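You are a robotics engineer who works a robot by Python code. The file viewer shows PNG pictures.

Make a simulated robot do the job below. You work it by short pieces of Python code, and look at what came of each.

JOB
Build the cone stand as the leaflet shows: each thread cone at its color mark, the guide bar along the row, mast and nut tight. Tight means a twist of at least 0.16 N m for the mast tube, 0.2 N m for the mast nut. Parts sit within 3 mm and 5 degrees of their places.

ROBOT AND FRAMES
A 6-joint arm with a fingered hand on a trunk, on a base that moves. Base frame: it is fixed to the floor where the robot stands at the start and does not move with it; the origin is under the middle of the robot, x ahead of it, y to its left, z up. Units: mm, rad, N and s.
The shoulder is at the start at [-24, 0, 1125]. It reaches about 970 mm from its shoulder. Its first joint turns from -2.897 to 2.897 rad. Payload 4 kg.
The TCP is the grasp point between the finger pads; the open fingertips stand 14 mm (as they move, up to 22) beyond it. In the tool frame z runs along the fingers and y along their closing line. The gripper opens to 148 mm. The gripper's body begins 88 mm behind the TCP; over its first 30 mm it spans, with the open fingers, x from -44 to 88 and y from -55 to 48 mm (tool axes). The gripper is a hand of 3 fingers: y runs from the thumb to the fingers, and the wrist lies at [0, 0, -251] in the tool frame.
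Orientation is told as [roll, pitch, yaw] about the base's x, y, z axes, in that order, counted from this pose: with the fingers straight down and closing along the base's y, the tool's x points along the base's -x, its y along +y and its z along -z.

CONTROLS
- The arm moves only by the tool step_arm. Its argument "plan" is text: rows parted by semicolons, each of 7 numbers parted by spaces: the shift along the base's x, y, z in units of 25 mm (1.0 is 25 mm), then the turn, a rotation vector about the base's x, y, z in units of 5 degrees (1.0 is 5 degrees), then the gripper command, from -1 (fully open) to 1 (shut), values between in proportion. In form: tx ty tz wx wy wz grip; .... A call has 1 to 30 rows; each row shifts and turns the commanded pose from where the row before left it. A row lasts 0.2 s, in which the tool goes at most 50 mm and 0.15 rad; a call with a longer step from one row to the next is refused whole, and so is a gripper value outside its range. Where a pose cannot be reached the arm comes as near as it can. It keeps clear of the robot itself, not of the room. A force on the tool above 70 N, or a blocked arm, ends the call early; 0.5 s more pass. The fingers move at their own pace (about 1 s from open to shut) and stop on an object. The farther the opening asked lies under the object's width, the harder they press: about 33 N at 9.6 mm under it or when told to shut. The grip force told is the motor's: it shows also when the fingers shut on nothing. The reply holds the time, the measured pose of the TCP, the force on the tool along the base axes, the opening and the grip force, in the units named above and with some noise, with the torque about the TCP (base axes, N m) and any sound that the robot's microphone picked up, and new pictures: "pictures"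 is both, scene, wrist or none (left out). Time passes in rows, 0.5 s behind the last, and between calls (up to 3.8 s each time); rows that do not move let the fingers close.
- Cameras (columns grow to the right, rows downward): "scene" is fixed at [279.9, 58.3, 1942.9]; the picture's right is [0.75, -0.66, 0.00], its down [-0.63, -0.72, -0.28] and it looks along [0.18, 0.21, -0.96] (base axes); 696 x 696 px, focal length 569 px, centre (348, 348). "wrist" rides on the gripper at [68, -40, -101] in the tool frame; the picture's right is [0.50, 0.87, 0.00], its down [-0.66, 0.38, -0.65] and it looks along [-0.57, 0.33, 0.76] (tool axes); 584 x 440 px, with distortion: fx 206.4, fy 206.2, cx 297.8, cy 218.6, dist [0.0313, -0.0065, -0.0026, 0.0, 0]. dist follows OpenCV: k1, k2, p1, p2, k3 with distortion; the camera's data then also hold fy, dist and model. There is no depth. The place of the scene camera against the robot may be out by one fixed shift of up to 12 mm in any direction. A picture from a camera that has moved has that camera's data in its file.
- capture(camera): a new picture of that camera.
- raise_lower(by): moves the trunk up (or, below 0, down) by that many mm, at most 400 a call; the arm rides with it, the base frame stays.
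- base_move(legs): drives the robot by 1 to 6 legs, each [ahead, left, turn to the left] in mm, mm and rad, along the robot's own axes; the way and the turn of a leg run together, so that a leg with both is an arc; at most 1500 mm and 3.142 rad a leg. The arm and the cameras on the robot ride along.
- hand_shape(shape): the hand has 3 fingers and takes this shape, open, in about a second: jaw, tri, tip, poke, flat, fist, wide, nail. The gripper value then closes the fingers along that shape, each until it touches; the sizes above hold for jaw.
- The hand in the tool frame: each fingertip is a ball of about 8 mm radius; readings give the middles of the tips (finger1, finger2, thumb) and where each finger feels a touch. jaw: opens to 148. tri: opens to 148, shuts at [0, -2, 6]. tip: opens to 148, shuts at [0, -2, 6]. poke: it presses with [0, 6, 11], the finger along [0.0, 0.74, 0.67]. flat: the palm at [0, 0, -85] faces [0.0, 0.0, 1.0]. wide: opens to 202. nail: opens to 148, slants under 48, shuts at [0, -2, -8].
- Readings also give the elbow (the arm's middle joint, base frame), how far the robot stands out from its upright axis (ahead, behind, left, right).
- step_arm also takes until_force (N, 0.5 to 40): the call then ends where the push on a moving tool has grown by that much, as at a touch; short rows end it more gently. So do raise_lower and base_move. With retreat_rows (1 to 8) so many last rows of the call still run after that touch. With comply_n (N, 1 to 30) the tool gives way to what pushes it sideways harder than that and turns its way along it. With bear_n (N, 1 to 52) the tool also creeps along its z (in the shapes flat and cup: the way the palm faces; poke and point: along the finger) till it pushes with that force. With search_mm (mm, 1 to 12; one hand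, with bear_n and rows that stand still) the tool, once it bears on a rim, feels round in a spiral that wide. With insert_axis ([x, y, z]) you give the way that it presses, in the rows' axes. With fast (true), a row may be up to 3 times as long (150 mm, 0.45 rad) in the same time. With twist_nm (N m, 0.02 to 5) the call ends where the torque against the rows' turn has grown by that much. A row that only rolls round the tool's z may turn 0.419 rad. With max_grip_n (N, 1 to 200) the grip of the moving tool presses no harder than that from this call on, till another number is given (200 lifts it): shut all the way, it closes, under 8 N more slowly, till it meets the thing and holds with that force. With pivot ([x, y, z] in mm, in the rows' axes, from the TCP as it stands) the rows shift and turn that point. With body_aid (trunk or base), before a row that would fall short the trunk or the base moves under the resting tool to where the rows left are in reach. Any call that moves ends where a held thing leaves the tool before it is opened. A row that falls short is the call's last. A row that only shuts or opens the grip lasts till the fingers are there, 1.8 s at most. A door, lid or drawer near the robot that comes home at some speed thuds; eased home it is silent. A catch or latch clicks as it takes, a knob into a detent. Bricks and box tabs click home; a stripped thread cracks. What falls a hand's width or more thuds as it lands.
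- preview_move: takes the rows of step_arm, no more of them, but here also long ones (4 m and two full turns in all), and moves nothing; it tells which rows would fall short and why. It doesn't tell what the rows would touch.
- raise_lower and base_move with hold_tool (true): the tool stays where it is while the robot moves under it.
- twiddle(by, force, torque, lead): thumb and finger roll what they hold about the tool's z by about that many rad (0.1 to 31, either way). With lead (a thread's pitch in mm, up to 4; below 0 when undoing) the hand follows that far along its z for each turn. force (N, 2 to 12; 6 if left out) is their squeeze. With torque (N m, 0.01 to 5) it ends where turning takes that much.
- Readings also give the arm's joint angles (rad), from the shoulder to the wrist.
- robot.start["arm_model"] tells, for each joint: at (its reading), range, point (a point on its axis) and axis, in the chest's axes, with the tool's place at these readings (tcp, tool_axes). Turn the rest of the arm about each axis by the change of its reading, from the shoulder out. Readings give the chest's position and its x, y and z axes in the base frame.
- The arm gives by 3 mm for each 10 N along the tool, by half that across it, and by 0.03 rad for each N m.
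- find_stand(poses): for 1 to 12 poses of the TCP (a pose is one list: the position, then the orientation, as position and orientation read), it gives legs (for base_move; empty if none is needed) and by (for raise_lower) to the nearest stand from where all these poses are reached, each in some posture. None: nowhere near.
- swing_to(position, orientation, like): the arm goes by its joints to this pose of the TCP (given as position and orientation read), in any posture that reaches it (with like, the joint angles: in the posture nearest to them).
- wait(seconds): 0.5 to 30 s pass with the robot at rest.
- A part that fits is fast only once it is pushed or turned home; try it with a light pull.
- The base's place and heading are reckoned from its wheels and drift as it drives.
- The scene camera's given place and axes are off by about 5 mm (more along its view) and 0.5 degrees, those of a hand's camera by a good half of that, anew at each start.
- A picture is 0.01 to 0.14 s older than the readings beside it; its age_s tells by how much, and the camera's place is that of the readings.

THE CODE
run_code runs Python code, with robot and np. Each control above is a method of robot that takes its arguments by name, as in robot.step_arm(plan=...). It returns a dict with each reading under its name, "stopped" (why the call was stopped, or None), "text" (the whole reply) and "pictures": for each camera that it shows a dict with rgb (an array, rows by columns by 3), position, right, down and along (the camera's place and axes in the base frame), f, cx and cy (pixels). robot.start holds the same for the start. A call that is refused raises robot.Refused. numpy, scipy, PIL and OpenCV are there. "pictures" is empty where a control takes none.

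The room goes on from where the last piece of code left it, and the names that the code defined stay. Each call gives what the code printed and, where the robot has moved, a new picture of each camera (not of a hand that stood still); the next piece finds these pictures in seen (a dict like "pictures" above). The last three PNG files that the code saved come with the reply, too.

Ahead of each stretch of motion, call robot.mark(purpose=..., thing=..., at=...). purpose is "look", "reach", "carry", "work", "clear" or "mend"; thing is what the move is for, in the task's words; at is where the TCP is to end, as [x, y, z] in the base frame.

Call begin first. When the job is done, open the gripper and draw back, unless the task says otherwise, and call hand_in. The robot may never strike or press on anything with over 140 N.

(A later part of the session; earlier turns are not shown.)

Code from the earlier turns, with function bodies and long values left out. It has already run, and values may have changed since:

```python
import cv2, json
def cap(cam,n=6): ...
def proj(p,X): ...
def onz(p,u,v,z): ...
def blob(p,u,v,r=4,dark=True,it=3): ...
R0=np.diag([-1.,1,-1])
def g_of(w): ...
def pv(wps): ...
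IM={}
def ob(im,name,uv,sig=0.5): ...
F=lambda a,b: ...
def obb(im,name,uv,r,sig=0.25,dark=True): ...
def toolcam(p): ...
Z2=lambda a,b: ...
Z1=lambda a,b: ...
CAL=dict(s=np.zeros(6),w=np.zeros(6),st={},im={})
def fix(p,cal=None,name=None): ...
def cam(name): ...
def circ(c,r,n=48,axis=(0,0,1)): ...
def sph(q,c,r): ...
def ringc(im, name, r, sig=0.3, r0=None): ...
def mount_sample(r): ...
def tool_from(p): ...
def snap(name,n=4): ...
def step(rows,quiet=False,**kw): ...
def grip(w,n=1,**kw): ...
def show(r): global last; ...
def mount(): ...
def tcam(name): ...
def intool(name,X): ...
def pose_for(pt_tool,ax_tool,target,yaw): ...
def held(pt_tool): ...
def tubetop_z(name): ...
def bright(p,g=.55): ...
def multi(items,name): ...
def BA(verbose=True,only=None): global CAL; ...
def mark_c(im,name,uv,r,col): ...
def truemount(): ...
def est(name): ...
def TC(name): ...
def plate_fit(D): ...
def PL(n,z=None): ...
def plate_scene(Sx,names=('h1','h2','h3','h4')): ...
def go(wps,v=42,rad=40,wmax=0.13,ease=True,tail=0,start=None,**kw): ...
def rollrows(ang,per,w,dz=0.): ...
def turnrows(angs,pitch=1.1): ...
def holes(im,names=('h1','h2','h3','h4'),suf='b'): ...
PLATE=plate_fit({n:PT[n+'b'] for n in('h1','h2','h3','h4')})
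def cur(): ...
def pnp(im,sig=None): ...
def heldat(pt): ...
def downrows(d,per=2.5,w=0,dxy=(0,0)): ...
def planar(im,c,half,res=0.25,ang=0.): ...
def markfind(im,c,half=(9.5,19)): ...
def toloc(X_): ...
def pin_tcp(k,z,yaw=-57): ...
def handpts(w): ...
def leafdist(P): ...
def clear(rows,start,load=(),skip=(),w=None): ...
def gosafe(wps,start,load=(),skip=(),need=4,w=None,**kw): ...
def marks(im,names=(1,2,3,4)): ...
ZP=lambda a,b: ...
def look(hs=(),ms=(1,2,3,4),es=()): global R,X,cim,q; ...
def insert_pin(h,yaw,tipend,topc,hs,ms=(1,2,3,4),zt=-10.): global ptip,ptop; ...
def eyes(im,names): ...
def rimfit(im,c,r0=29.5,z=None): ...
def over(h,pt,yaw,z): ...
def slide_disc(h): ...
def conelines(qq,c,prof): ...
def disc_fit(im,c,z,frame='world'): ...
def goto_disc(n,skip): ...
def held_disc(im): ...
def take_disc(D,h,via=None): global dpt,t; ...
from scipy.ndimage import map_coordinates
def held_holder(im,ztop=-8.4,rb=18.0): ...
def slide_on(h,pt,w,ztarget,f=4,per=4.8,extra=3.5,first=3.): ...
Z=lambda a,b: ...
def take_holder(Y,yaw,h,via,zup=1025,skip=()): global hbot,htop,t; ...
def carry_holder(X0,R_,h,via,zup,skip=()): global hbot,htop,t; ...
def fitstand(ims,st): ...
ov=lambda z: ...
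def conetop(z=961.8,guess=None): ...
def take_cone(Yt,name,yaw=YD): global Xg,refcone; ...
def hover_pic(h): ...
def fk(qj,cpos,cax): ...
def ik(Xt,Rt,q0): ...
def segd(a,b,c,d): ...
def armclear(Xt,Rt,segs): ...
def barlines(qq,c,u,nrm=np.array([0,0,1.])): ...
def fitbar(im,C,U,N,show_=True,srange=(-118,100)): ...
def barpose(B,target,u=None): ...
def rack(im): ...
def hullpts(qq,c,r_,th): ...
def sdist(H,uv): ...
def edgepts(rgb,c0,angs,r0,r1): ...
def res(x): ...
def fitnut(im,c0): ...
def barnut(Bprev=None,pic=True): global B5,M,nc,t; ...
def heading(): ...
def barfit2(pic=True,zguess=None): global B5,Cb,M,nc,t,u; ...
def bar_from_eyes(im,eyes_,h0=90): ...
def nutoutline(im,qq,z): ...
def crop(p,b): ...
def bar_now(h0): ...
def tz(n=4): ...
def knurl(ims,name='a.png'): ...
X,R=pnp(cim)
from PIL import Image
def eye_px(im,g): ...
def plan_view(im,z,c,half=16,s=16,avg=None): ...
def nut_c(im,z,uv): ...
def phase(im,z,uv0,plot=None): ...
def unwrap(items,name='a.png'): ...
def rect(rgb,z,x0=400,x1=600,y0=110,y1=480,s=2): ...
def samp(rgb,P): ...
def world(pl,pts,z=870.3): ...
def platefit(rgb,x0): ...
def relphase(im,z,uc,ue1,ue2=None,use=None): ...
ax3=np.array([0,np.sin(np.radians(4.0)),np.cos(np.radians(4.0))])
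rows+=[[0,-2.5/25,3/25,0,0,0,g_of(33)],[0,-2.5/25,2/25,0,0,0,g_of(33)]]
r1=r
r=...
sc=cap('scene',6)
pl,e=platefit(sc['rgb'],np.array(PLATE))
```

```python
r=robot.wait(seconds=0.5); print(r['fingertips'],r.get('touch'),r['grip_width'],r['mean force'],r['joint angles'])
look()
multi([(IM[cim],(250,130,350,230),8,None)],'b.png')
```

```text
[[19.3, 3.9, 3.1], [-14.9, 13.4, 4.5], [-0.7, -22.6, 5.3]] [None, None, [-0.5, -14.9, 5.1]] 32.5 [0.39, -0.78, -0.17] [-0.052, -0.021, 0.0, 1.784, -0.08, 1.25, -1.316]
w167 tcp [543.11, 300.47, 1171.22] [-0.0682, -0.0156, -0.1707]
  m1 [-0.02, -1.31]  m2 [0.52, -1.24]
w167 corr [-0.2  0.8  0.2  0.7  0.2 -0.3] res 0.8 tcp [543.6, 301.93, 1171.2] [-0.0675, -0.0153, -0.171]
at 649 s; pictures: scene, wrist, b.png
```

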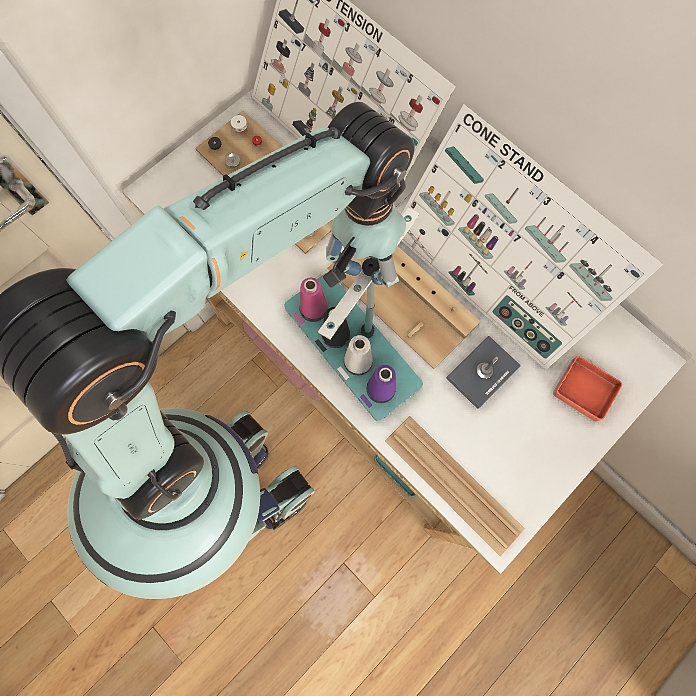

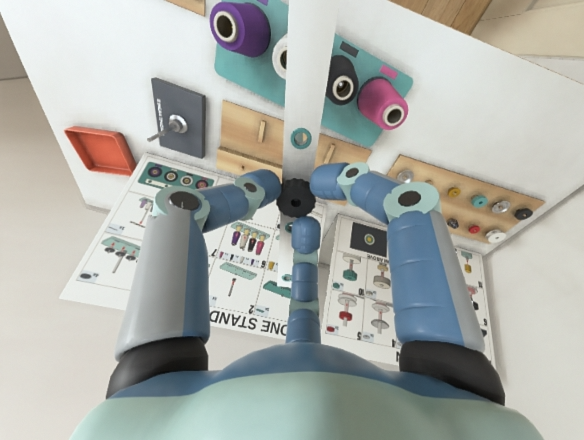

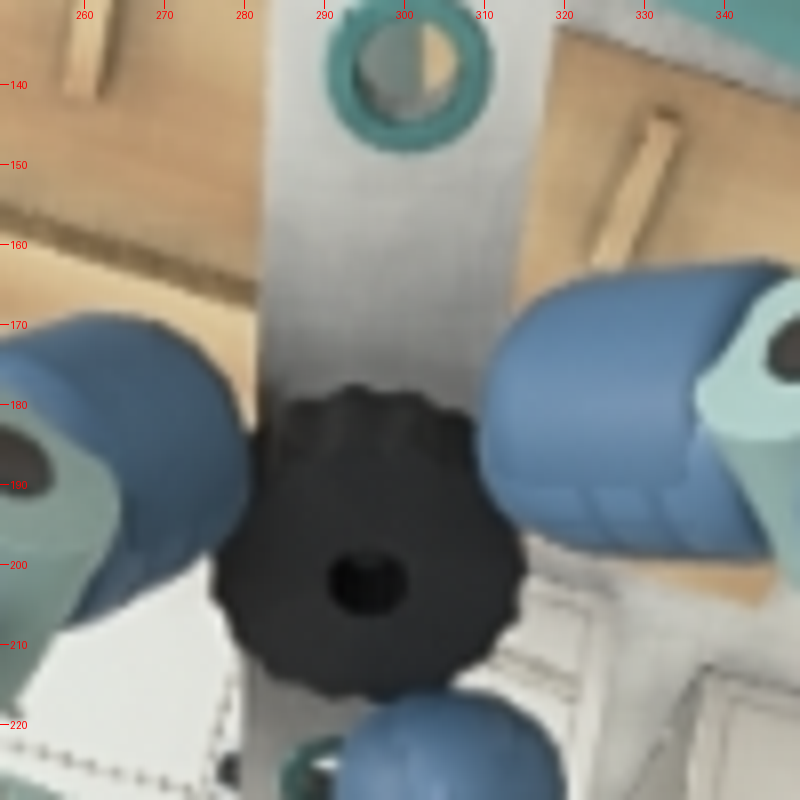

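```python
robot.mark(purpose='work',thing='mast nut',at=[544,305,1169.5])
r=step([[0.2/25,-3/25,-0.3/25,0,0,0,g_of(44)],[0]*6+[g_of(44)]])
print(r['fingertips'],r.get('touch'))
look()
c=onz(TC(cim),*blob(IM[cim],299,203,r=8),4.7); print(c.round(1).tolist())
multi([(IM[cim],(250,130,350,230),8,None)],'b.png')
```

```text
t 649.4 pos [544.6, 298.8, 1168.0] ori [-0.068, -0.014, -0.172] F [0.6, 0.9, 0.9] T [0.01, 0.01, -0.01] w 43.3 ff 0.0 stopped: None
[[26.0, 14.2, 5.7], [-25.2, 15.3, 6.3], [0.4, -30.7, 5.2]] None
w168 tcp [543.61, 298.43, 1170.21] [-0.0667, -0.0133, -0.171]
  m1 [-0.3, -0.23]  m2 [0.26, 0.14]
w168 corr [-0.  -0.   0.1  0.   0.  -0.3] res 0.9 tcp [544.29, 298.98, 1170.15] [-0.0667, -0.0132, -0.1713]
[-0.5, -3.9, 4.7]
at 649 s; pictures: scene, wrist, b.png
```

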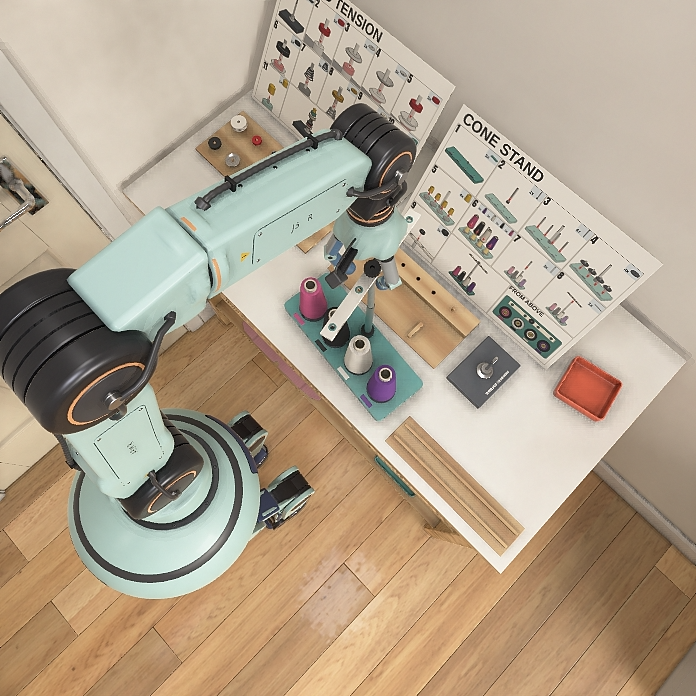

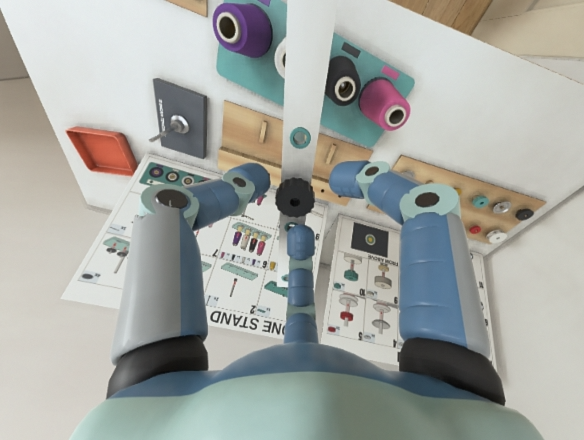

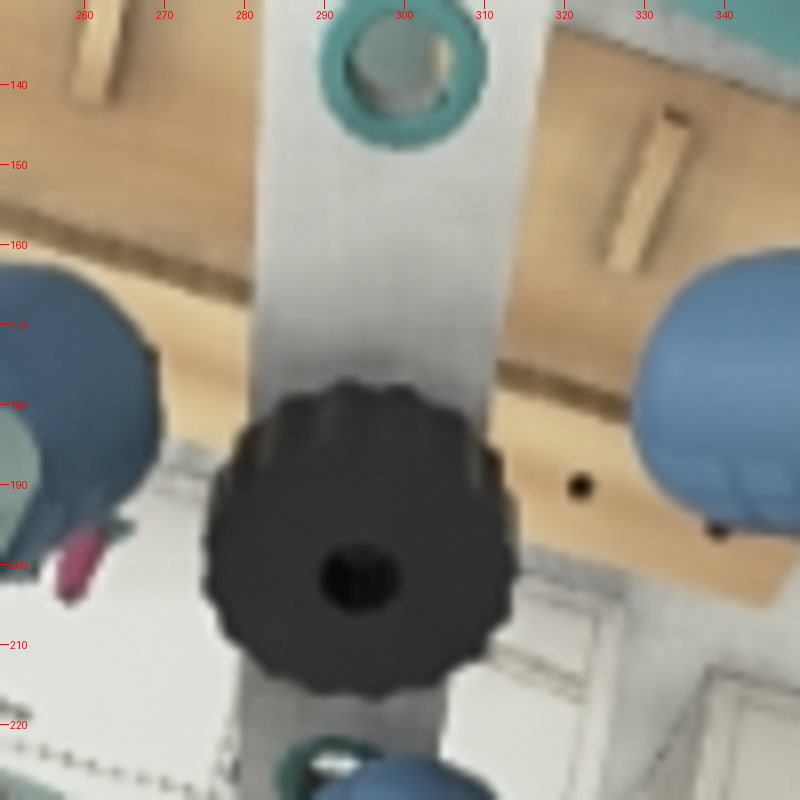

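```python
rows=[[0.9/25,-3/25,0.3/25,0,0,0,g_of(32)],[0]*6+[g_of(19.0)]]
dys=[2,2,1.7,1.3,1.1,0.9]; dzs=[-.1,-.3,-.8,-1,-1,-.8]
rows+=[[-0.1/25,dy/25,dz/25,0,0,0,g_of(19.0)] for dy,dz in zip(dys,dzs)]+[[0]*6+[g_of(19.0)]]*2
r=step(rows)
print(r['fingertips'],r.get('touch'),r.get('mean force'))
look()
multi([(IM[cim],(250,130,350,230),8,None)],'b.png')
```

```text
t 652.1 pos [544.9, 302.6, 1167.7] ori [-0.071, -0.017, -0.173] F [0.2, -5.4, 4.6] T [-0.04, -0.03, 0.04] w 26.1 ff 23.9 stopped: None
  extra: {'mean force': [0.41, -4.9, 4.12], 'touch': [[10.1, 4.4, 3.8], [-11.0, 6.2, 4.2], [-0.4, -13.7, 4.5]]}
[[15.6, 8.5, 3.9], [-14.5, 7.7, 3.9], [0.2, -18.8, 3.5]] [[10.1, 4.4, 3.8], [-11.0, 6.2, 4.2], [-0.4, -13.7, 4.5]] [0.41, -4.9, 4.12]
w169 tcp [544.73, 302.73, 1168.07] [-0.071, -0.0161, -0.1712]
  m1 [0.36, 0.31]  m2 [0.85, 0.75]
w169 corr [-0.5 -0.4  0.1 -0.3  0.4 -0.2] res 0.9 tcp [544.94, 302.87, 1167.95] [-0.0714, -0.0158, -0.1714]
at 652 s; pictures: scene, wrist, b.png
```

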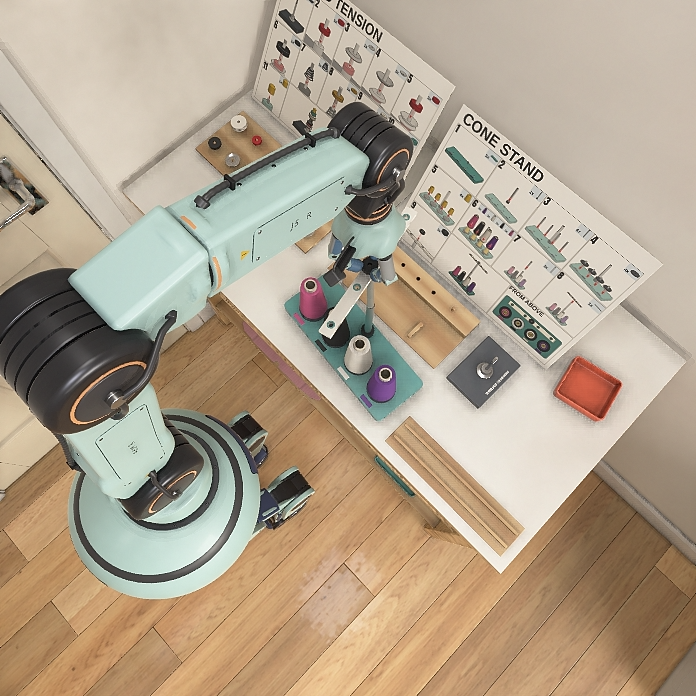

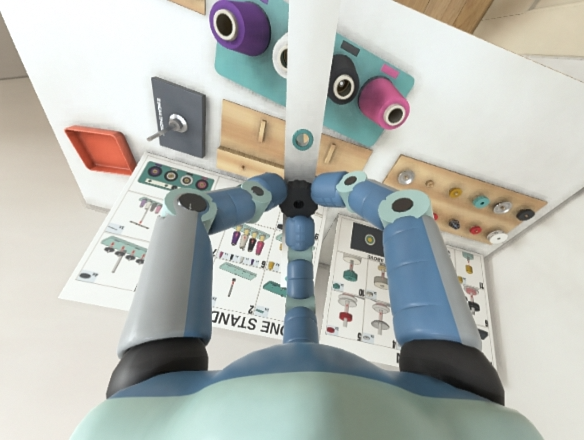

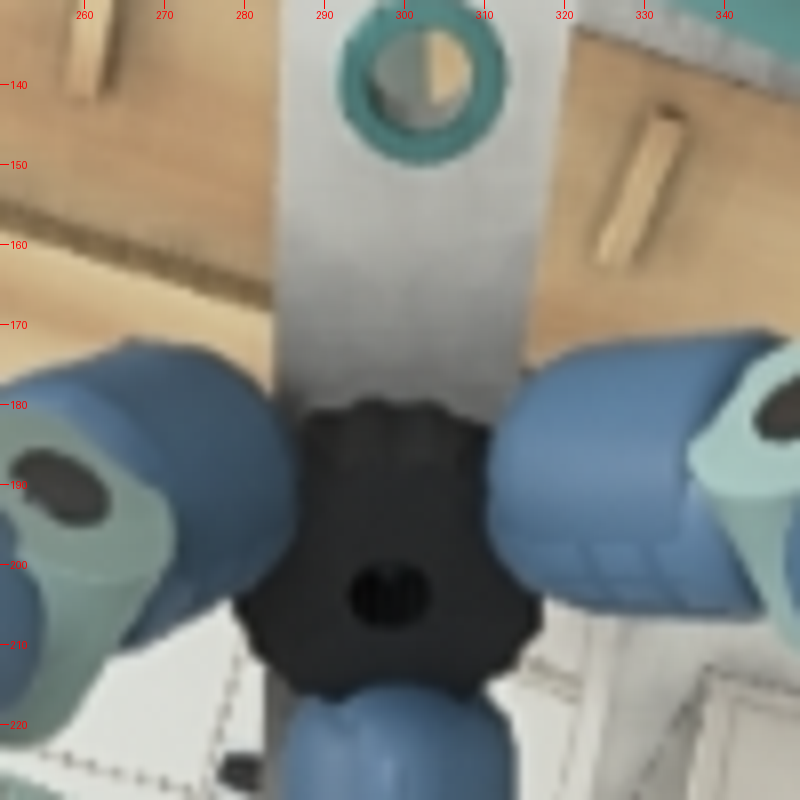

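```python
rows=[[0,1.3/25,-0.5/25,0,0,0,g_of(19)],[0]*6+[g_of(12)],[0]*6+[g_of(12)]]
rows+=[[0,0.15/25,0]+list(-np.degrees(a)/5*ax3)+[g_of(12)] for a in [0.04]*7]
r1=step(rows,twist_nm=0.25)
r=step([[0,-2/25,1.5/25]+list(np.degrees(0.04)/5*ax3)+[g_of(21)] for _ in range(2)])
print(r1['fingertips'],r1.get('touch'),r1.get('heard')); print(r['fingertips'],r.get('touch'))
look()
IM['tw']=dict(IM[cim]); IM['tw'].update(r1['pictures']['wrist'])
multi([(IM[k],(260,130,340,230),8,None) for k in ('tw',cim)],'b.png')
```

```text
t 655.1 pos [545.1, 304.2, 1167.3] ori [-0.063, -0.028, -0.437] F [-0.9, -9.2, 6.0] T [-0.12, 0.04, 0.22] w 26.3 ff 32.8 stopped: None
  extra: {'touch': [[11.8, 3.7, 4.3], [-10.0, 6.2, 4.4], [1.6, -14.8, 3.8]]}
t 655.9 pos [543.9, 302.2, 1168.7] ori [-0.065, -0.028, -0.366] F [-1.1, -3.8, 1.3] T [-0.02, -0.01, 0.18] w 25.9 ff 18.6 stopped: None
  extra: {'touch': [[9.7, 6.6, 4.3], [-11.3, 4.1, 3.9], [0.6, -14.4, 5.6]]}
[[16.1, 6.8, 3.5], [-13.0, 8.0, 3.4], [0.5, -19.4, 4.3]] [[11.8, 3.7, 4.3], [-10.0, 6.2, 4.4], [1.6, -14.8, 3.8]] None
[[14.0, 7.9, 3.8], [-15.2, 7.2, 4.5], [-0.3, -19.1, 5.4]] [[9.7, 6.6, 4.3], [-11.3, 4.1, 3.9], [0.6, -14.4, 5.6]]
w170 tcp [543.11, 301.98, 1169.14] [-0.0666, -0.0265, -0.3659]
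  m1 [-0.34, 0.52]  m2 [0.13, 0.61]
w170 corr [ 0.1 -0.4 -0.  -0.4 -0.  -0.3] res 0.7 tcp [543.87, 302.12, 1168.92] [-0.0669, -0.0267, -0.3662]
at 656 s; pictures: scene, wrist, b.png
```

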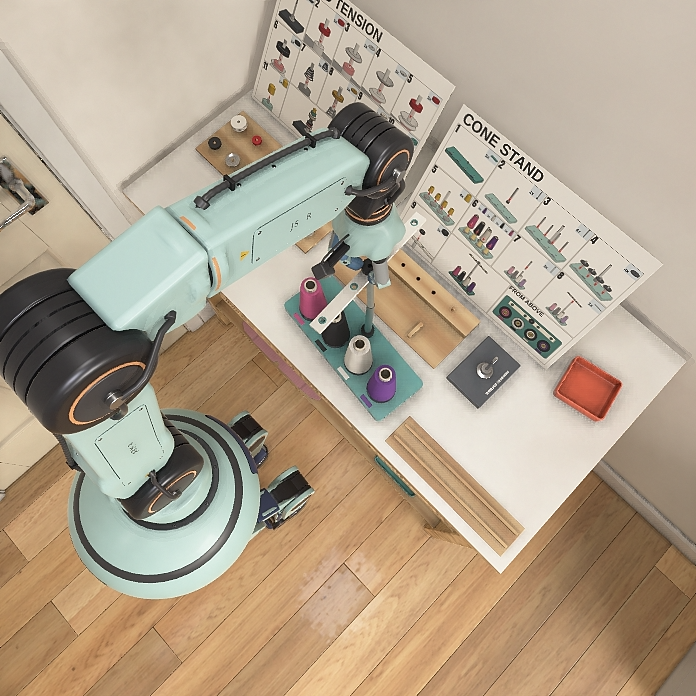

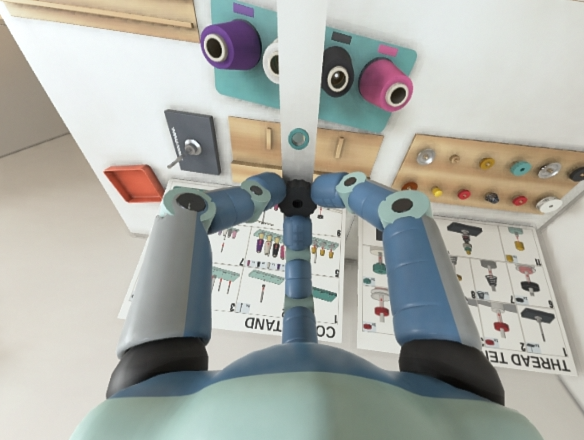

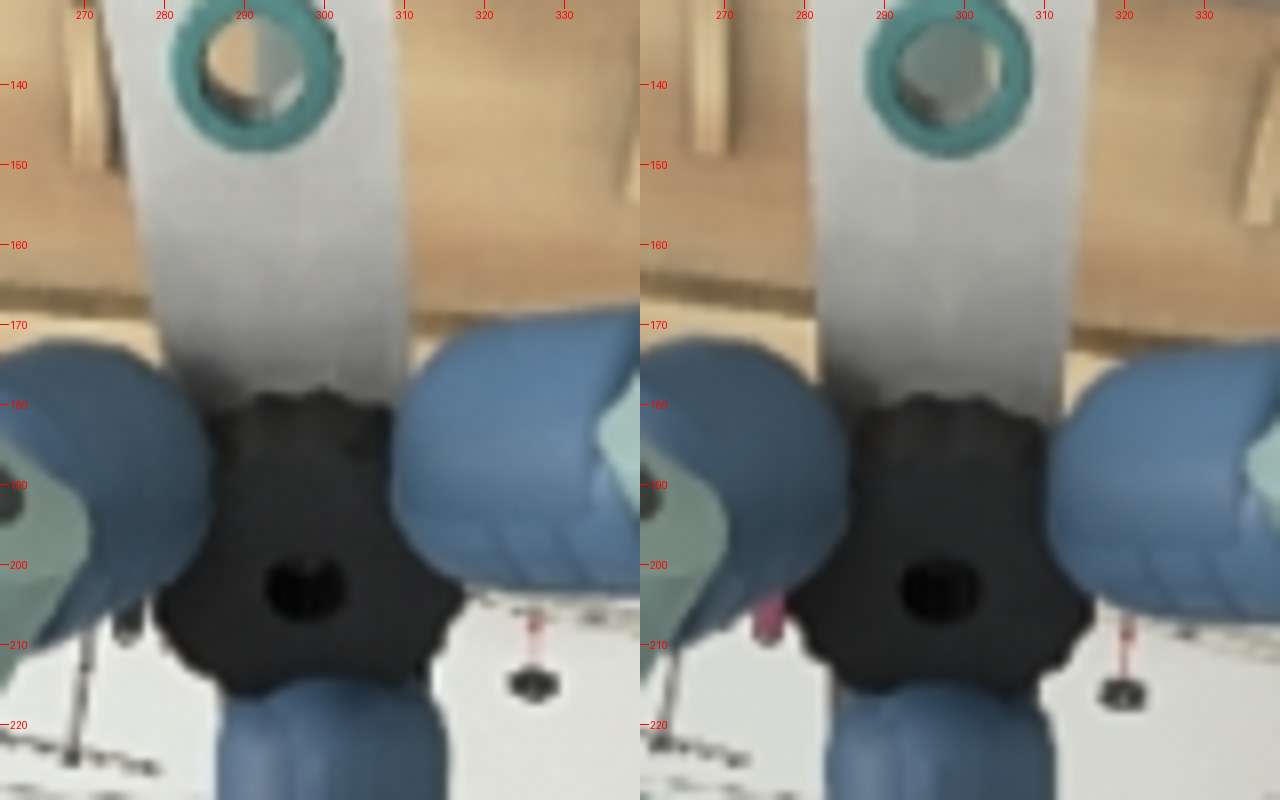

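```python
relphase('w168',4.5,(294.4,201.6),(299.9,137.6),None,use=[(40,125),(165,260)])
relphase('w169',3.0,(298.2,203.8),(302.3,139.3),None,use=[(60,115),(185,240)])
CAL['im']['tw']=np.zeros(6)
relphase('tw',3.0,(297.6,203.2),(291.5,138.3),None,use=[(55,105),(180,240)])
relphase('w170',3.0,(297.0,203.4),(298.2,138.8),None,use=[(60,115),(185,240)])
unwrap([('w169',3.0,(298.2,203.8)),('tw',3.0,(297.6,203.2)),('w170',3.0,(297.0,203.4))])
sc=cap('scene',6); pl,e=platefit(sc['rgb'],np.array(PLATE)); print(pl.round(4).tolist(),e)
```

```text
w168 valley 20.8 bar -24.4 rel 0.2 amp 0.081 n 109
w169 valley 18.1 bar -26.1 rel 21.7 amp 0.071 n 62
tw valley 9.2 bar -35.4 rel 22.1 amp 0.052 n 51
w170 valley 19.2 bar -28.7 rel 2.8 amp 0.194 n 62
[491.7935, 291.5492, -0.0454] 5.720999229052893
at 656 s; pictures: a.png
```

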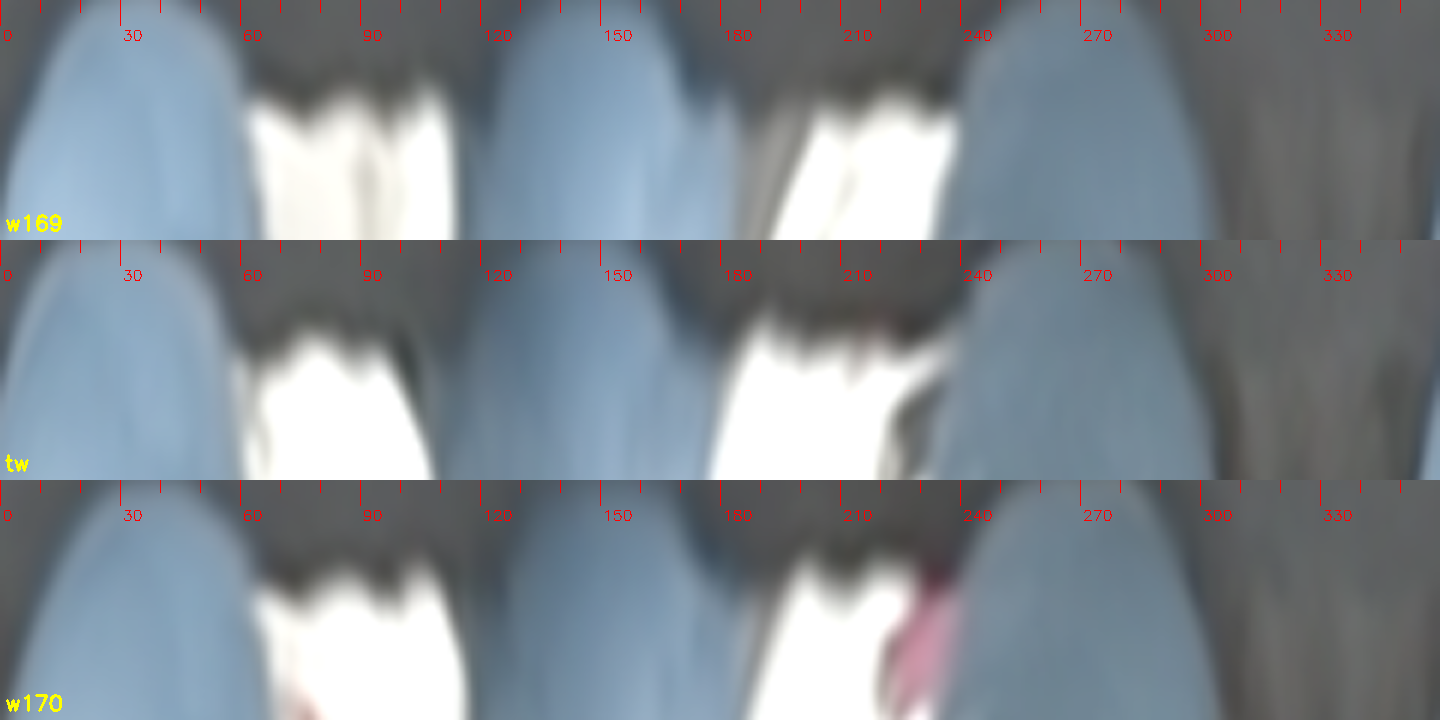

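```python
rows=[[0.4/25,1.8/25,-1.6/25,0,0,0,g_of(21)] for _ in range(2)]+[[0]*6+[g_of(12)],[0]*6+[g_of(12)]]
rows+=[[0.05/25,0.1/25,0]+list(-np.degrees(a)/5*ax3)+[g_of(12)] for a in [0.035]*7]
r1=step(rows,twist_nm=0.14)
r=step([[0,-2/25,1.0/25]+list(np.degrees(0.04)/5*ax3)+[g_of(21)] for _ in range(2)])
print(r1['fingertips'],r1.get('touch'),r1.get('heard')); print(r['fingertips'],r.get('touch'))
look()
IM['tw']=dict(IM[cim]); IM['tw'].update(r1['pictures']['wrist'])
multi([(IM[k],(260,130,340,230),8,None) for k in ('tw',cim)],'b.png')
```

```text
t 659.3 pos [544.6, 304.1, 1165.9] ori [-0.059, -0.041, -0.606] F [-4.1, -9.3, 5.6] T [-0.12, 0.07, 0.26] w 26.1 ff 32.8 stopped: None
  extra: {'touch': [[11.0, 3.6, 4.4], [-9.8, 4.5, 4.1], [0.9, -15.2, 4.6]]}
t 660.2 pos [547.3, 302.3, 1166.2] ori [-0.059, -0.034, -0.53] F [-1.8, -3.5, 3.0] T [-0.05, 0.0, 0.12] w 26.5 ff 19.5 stopped: None
  extra: {'touch': [[8.5, 5.7, 4.2], [-12.5, 2.4, 4.3], [0.0, -15.1, 5.3]]}
[[15.0, 6.1, 3.7], [-13.9, 6.4, 4.3], [0.8, -20.2, 4.6]] [[11.0, 3.6, 4.4], [-9.8, 4.5, 4.1], [0.9, -15.2, 4.6]] None
[[13.1, 8.7, 4.2], [-16.2, 5.8, 3.8], [0.8, -20.2, 4.6]] [[8.5, 5.7, 4.2], [-12.5, 2.4, 4.3], [0.0, -15.1, 5.3]]
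w171 tcp [545.36, 302.44, 1167.99] [-0.058, -0.0371, -0.5293]
  m1 [1.39, 0.34]  m4 [2.19, 1.03]
w171 corr [-1.3 -0.5  0.6 -0.5  1.1 -1.3] res 0.9 tcp [544.65, 302.42, 1168.36] [-0.059, -0.0365, -0.5306]
at 660 s; pictures: scene, wrist, b.png
```

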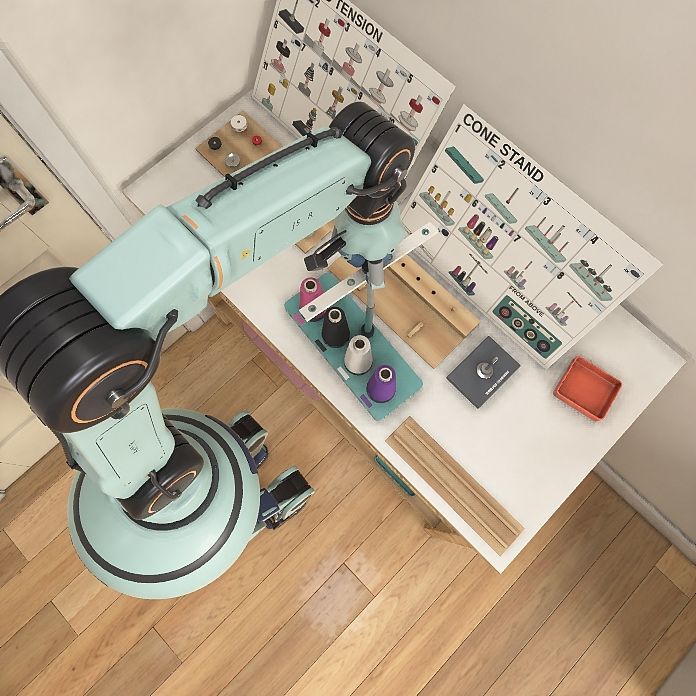

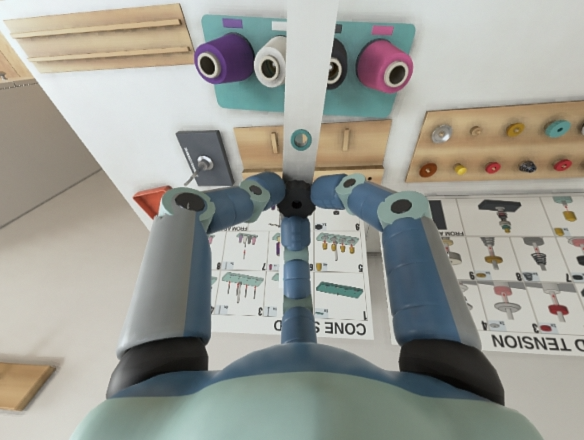

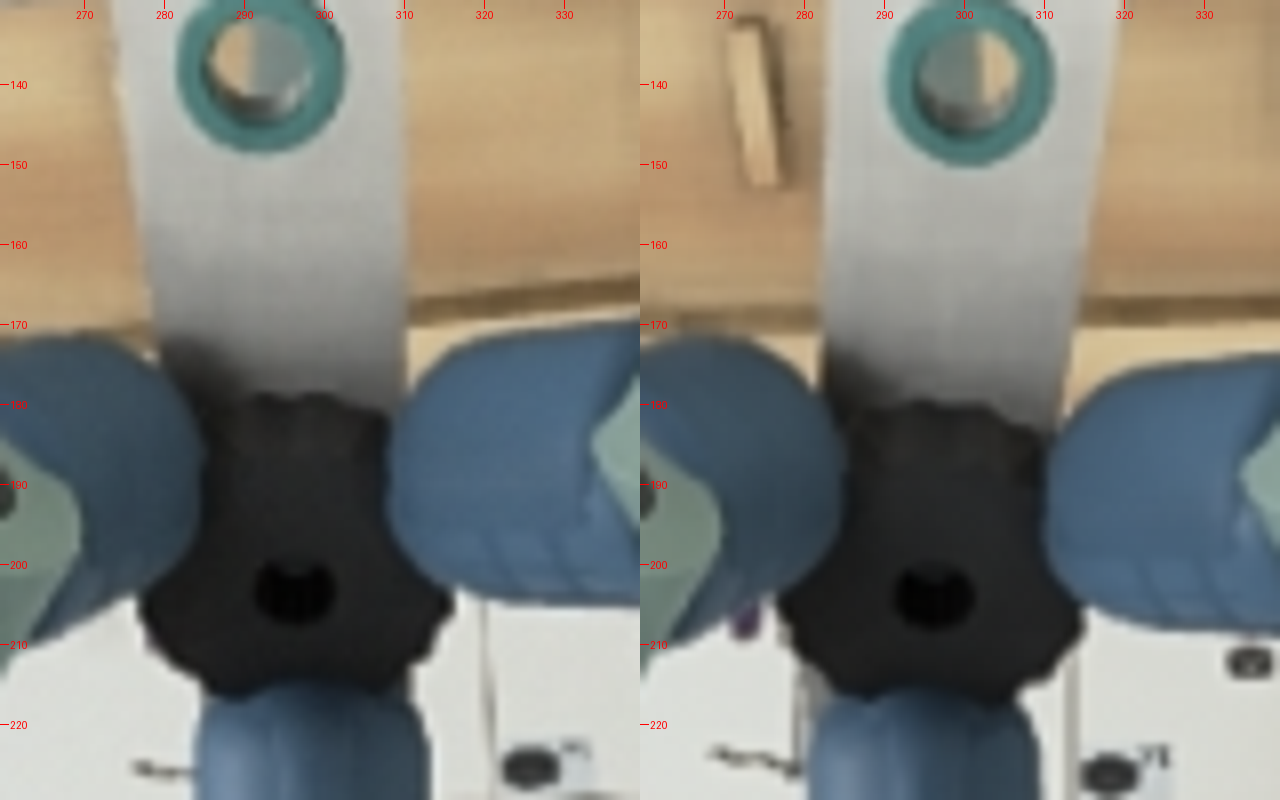

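```python
relphase('tw',3.0,(296.3,203.4),(292.1,138.5),None,use=[(55,110),(180,240)])
relphase('w171',3.0,(296.2,204.0),(300.9,139.8),None,use=[(60,115),(185,240)])
unwrap([('w170',3.0,(297.0,203.4)),('tw',3.0,(296.3,203.4)),('w171',3.0,(296.2,204.0))])
sc=cap('scene',6); pl,e=platefit(sc['rgb'],np.array(PLATE)); print(pl.round(4).tolist(),np.degrees(pl[2]),e)
Image.fromarray(cv2.resize(sc['rgb'][210:430,265:455],(950,1100),interpolation=cv2.INTER_CUBIC)).save('c.png')
```

```text
tw valley 12.2 bar -33.6 rel 0.7 amp 0.061 n 66
w171 valley 21.6 bar -25.3 rel 2.0 amp 0.075 n 62
[491.8199, 291.6033, -0.0456] -2.6101259026728334 5.9266787683401345
at 660 s; pictures: a.png, c.png
```

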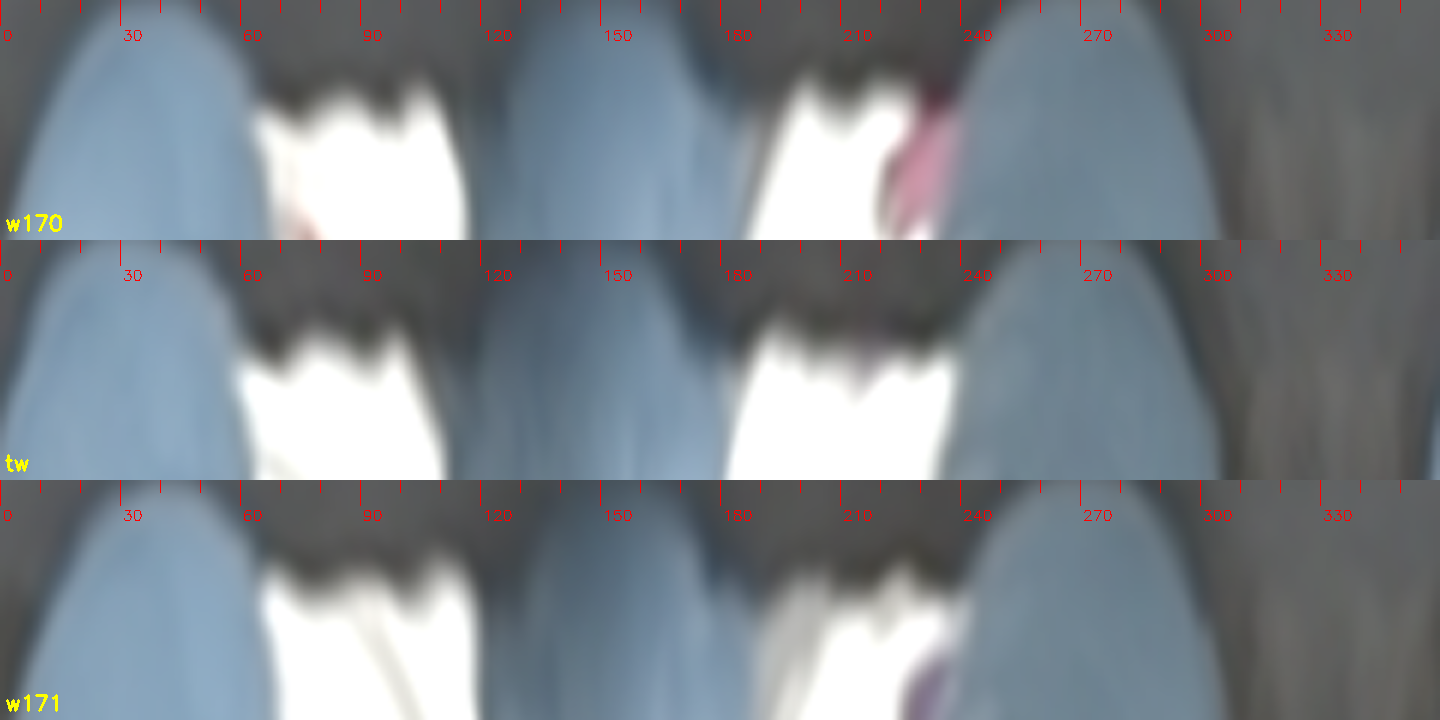

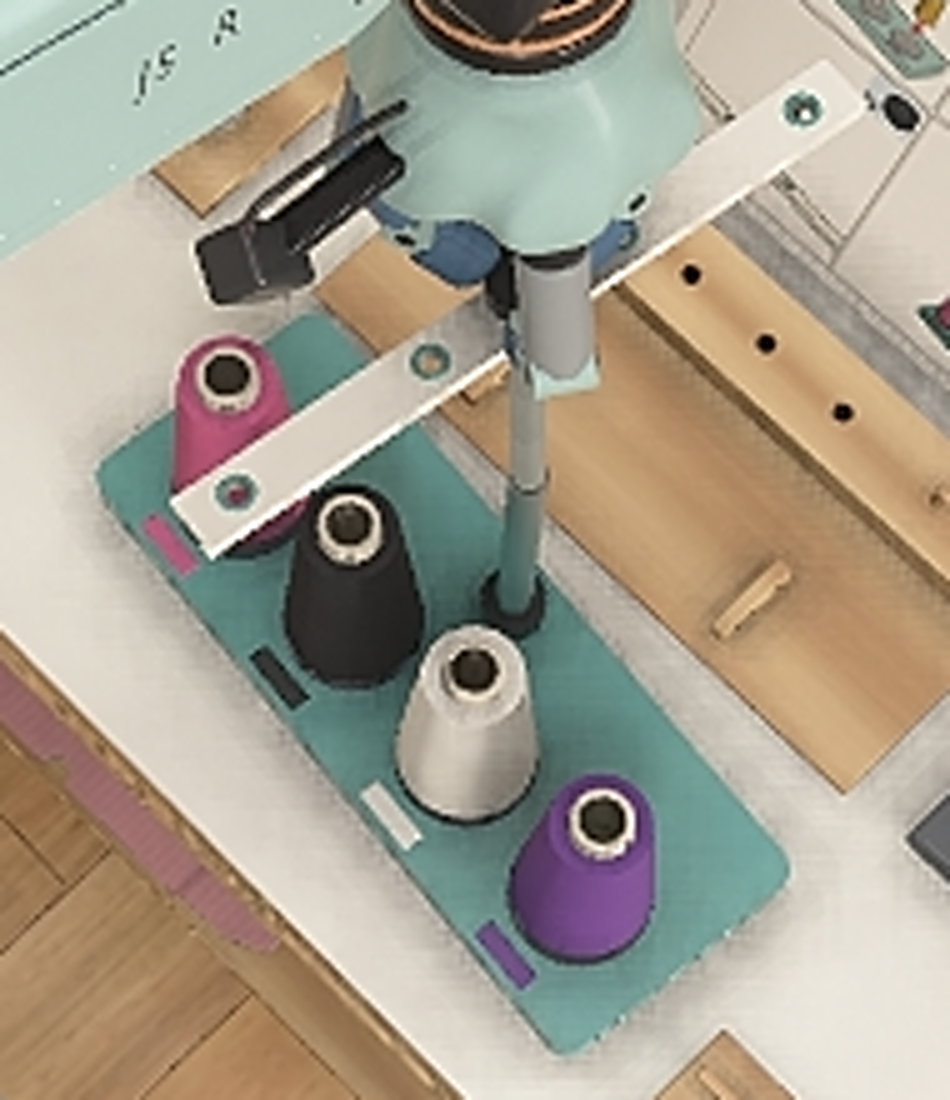

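```python
rows=[[-0.2/25,2.4/25,-2.8/25,0,0,0,g_of(21)] for _ in range(2)]+[[0]*6+[g_of(12)],[0]*6+[g_of(12)]]
rows+=[[-0.05/25,0.1/25,0]+list(-np.degrees(a)/5*ax3)+[g_of(12)] for a in [0.038]*7]
r1=step(rows,twist_nm=0.2)
r=step([[0,-2.5/25,2.5/25]+list(np.degrees(0.02)/5*ax3)+[g_of(21)] for _ in range(2)])
print(r1['fingertips'],r1.get('touch'),r1.get('heard')); print(r['fingertips'],r.get('touch'))
look()
IM['tw']=dict(IM[cim]); IM['tw'].update(r1['pictures']['wrist'])
multi([(IM[k],(260,130,340,230),8,None) for k in ('tw',cim)],'b.png')
```

```text
t 662.9 pos [546.4, 304.0, 1164.8] ori [-0.047, -0.051, -0.796] F [1.9, -10.2, 11.9] T [-0.12, 0.09, 0.21] w 26.9 ff 33.0 stopped: None
  extra: {'touch': [[11.4, 3.1, 4.2], [-10.1, 5.0, 4.4], [1.1, -14.9, 4.2]]}
t 663.8 pos [545.8, 302.4, 1166.0] ori [-0.051, -0.046, -0.758] F [0.9, -3.5, 2.9] T [-0.03, 0.01, 0.19] w 26.5 ff 20.2 stopped: None
  extra: {'touch': [[9.7, 4.4, 4.3], [-10.8, 5.2, 3.5], [-0.2, -14.9, 4.1]]}
[[15.0, 5.1, 3.6], [-14.6, 7.9, 3.8], [-0.6, -19.1, 3.7]] [[11.4, 3.1, 4.2], [-10.1, 5.0, 4.4], [1.1, -14.9, 4.2]] None
[[15.0, 6.5, 3.9], [-14.5, 6.9, 3.8], [-0.6, -19.1, 3.7]] [[9.7, 4.4, 4.3], [-10.8, 5.2, 3.5], [-0.2, -14.9, 4.1]]
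w172 tcp [545.59, 302.16, 1167.6] [-0.0506, -0.0475, -0.7573]
  m4 [2.06, 0.8]
w172 corr [-1.4 -0.4  0.2 -0.4  1.1 -0.3] res 0.3 tcp [544.74, 302.25, 1167.52] [-0.0517, -0.047, -0.7576]
at 664 s; pictures: scene, wrist, b.png
```

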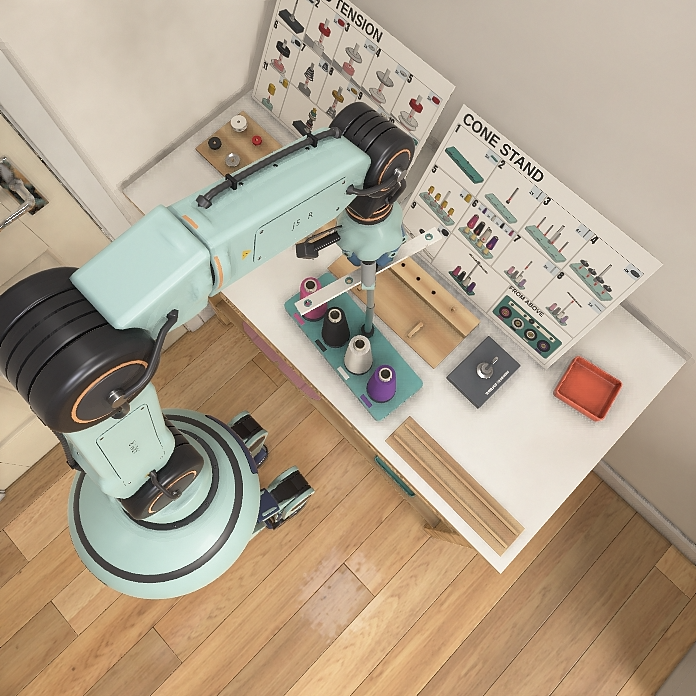

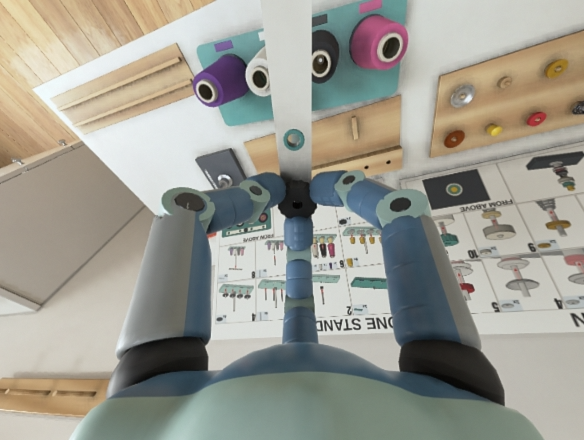

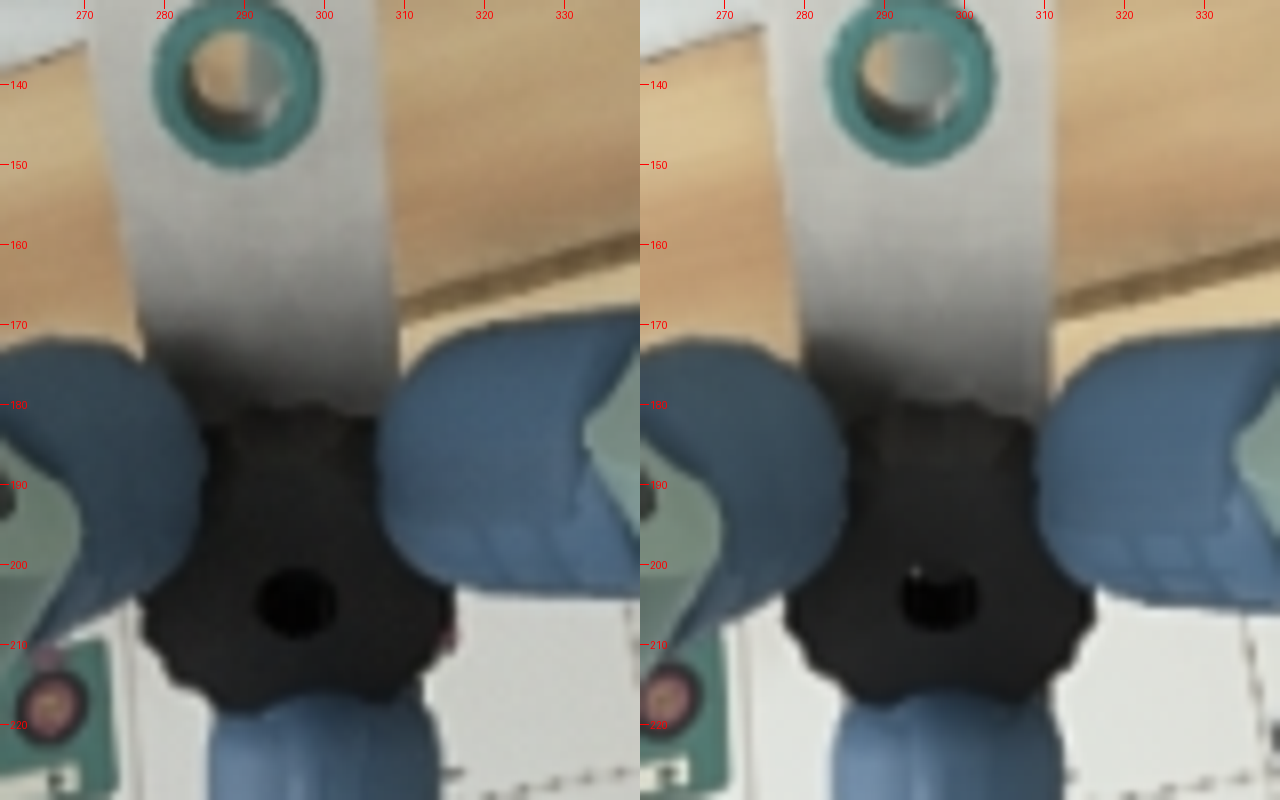

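```python
PLATE[:]=[491.8,291.55,-0.0456]; ST=PL('stud'); ROW=90+np.degrees(PLATE[2]); print(ST.round(2).tolist(),ROW)
robot.mark(purpose='work',thing='guide bar',at=[544.1,289.2,1169.5])
up=R.apply([0,0,1.]); rv=np.cross(up,[0,0,1.]); print(np.degrees(rv).round(2).tolist())
n=6
rows=[[0.3/n/25,-12.6/n/25,2.6/n/25]+list(np.degrees(rv)/n/5+np.array([0,0,-(0 if i<3 else 5)/5]))+[g_of(21 if i<3 else 18)] for i in range(n)]
rows+=[[0,0,0,0,0,-8/5,g_of(18)] for _ in range(6)]
r=step(rows)
print(r['fingertips'],r.get('touch'))
look(); h=bar_now(100)
multi([(IM[cim],(250,130,350,230),8,None)],'b.png')
```

```text
[544.05, 289.17, 870.3] 87.38731245420345
[4.0, -0.08, 0.0]
t 666.8 pos [545.4, 291.6, 1168.0] ori [0.004, 0.002, -1.869] F [0.8, -0.3, -0.3] T [0.0, -0.05, 0.0] w 25.8 ff 26.7 stopped: None
  extra: {'touch': [[10.1, 4.4, 5.0], [-10.9, 5.4, 3.8], [-0.4, -13.2, 4.2]]}
[[13.6, 8.3, 4.7], [-14.5, 6.9, 3.8], [0.0, -18.3, 5.2]] [[10.1, 4.4, 5.0], [-10.9, 5.4, 3.8], [-0.4, -13.2, 4.2]]
w173 tcp [546.81, 290.35, 1168.35] [0.0028, 0.0008, -1.867]
  m3 [1.76, -0.89]
w173 corr [-1.1  0.6  0.   0.5  0.9 -0.3] res 0.4 tcp [546.27, 291.58, 1168.12] [0.0018, 0.001, -1.8673]
bar heading 102.94 centre [547.0, 292.6, 1151.6] score 31.8
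at 667 s; pictures: scene, wrist, b.png
```

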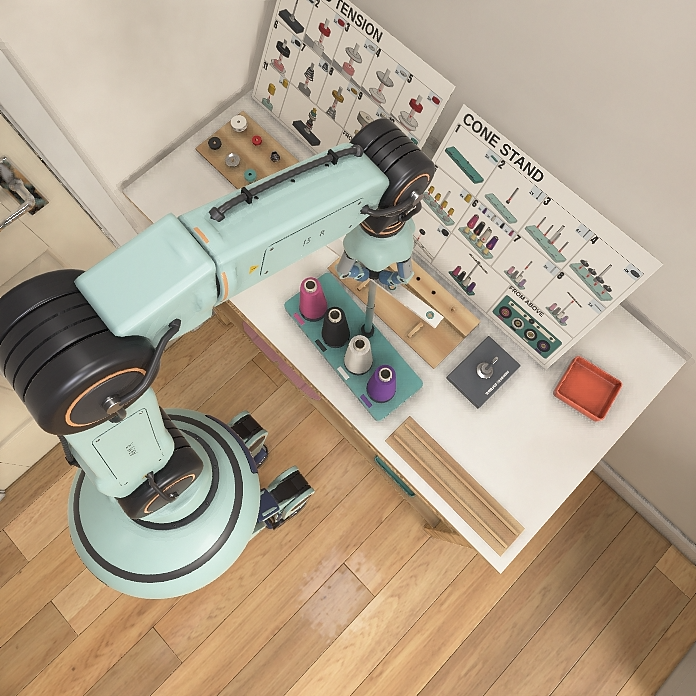

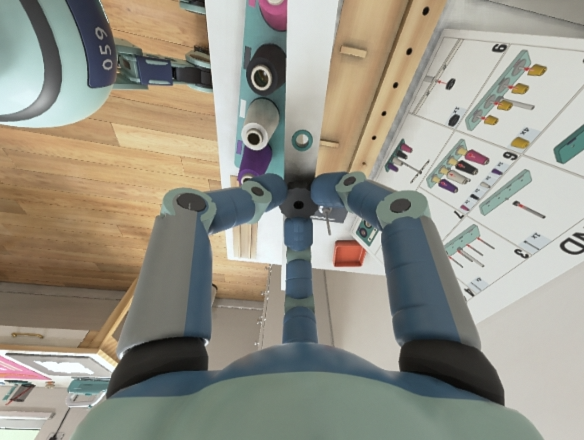

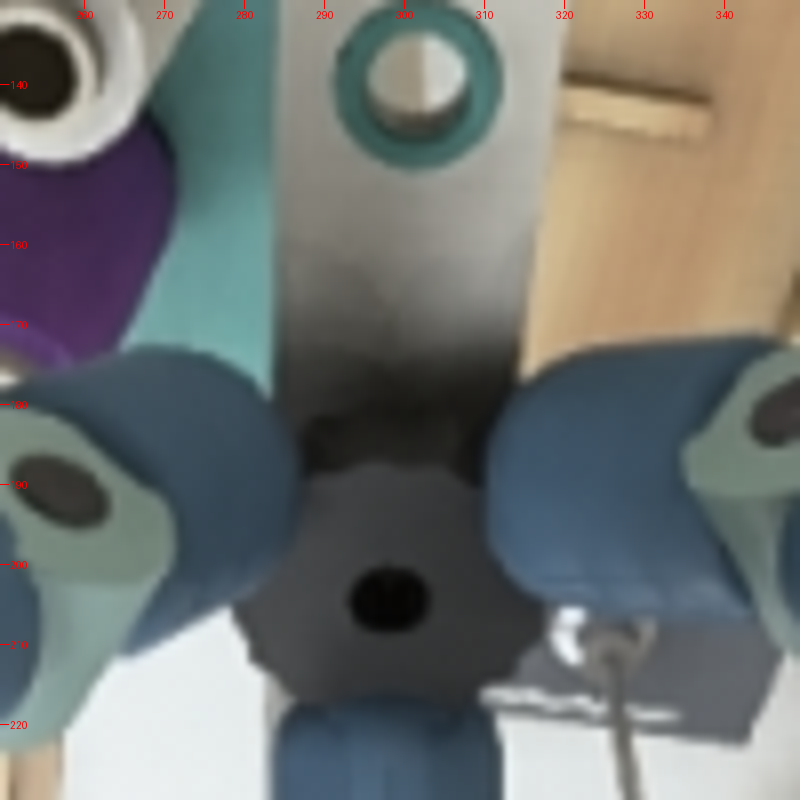

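```python
M=R.as_matrix()@R0
c=onz(TC(cim),298.1,204.3,2.5); e=onz(TC(cim),301.8,140.2,16.2); d=M@(e-c); print('nut',(X+M@c).round(1).tolist(),'heading',np.degrees(np.arctan2(d[1],d[0])).round(1))
relphase(cim,2.5,(298.1,204.3),(301.8,140.2),None,use=[(60,115),(185,240)])
sc=cap('scene',8); S=fix(sc)
def ringfit(p,P0,rin=4.9,rout=8.2):
    rgb=p['rgb'].astype(np.float32); teal=cv2.GaussianBlur(np.clip(rgb[...,1]-rgb[...,0],-10,70),(0,0),.4)
    an=np.linspace(0,2*np.pi,32,endpoint=False); ring=np.c_[np.cos(an),np.sin(an),0*an]
    def sc_(x):
        C=np.r_[x,P0[2]]; a=proj(p,C+rin*ring); b=proj(p,C+rout*ring)
        return -(map_coordinates(teal,[a[:,1],a[:,0]],order=1).mean()-map_coordinates(teal,[b[:,1],b[:,0]],order=1).mean())
    from scipy.optimize import minimize
    x0=min(([P0[0]+a,P0[1]+b] for a in np.arange(-4,4.1,1) for b in np.arange(-4,4.1,1)),key=sc_)
    s=minimize(sc_,x0,method='Nelder-Mead',options=dict(initial_simplex=np.array(x0)+np.array([[0,0],[.5,0],[0,.5]]))); return s.x,-s.fun
E=onz(S,432,316,1152.6); x,q_=ringfit(S,E); print(x.round(1).tolist(),q_)
Image.fromarray(cv2.resize(sc['rgb'][210:430,265:455],(950,1100),interpolation=cv2.INTER_CUBIC)).save('c.png')
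print('heading by scene',np.degrees(np.arctan2(291.5-x[1],544.1-x[0])))
```

```text
nut [544.9, 292.8, 1165.6] heading 99.4
w173 valley 19.5 bar -26.4 rel 1.0 amp 0.078 n 58
[560.1, 187.1] 19.44648551940918
heading by scene 98.69933587429725
at 667 s; pictures: c.png
```

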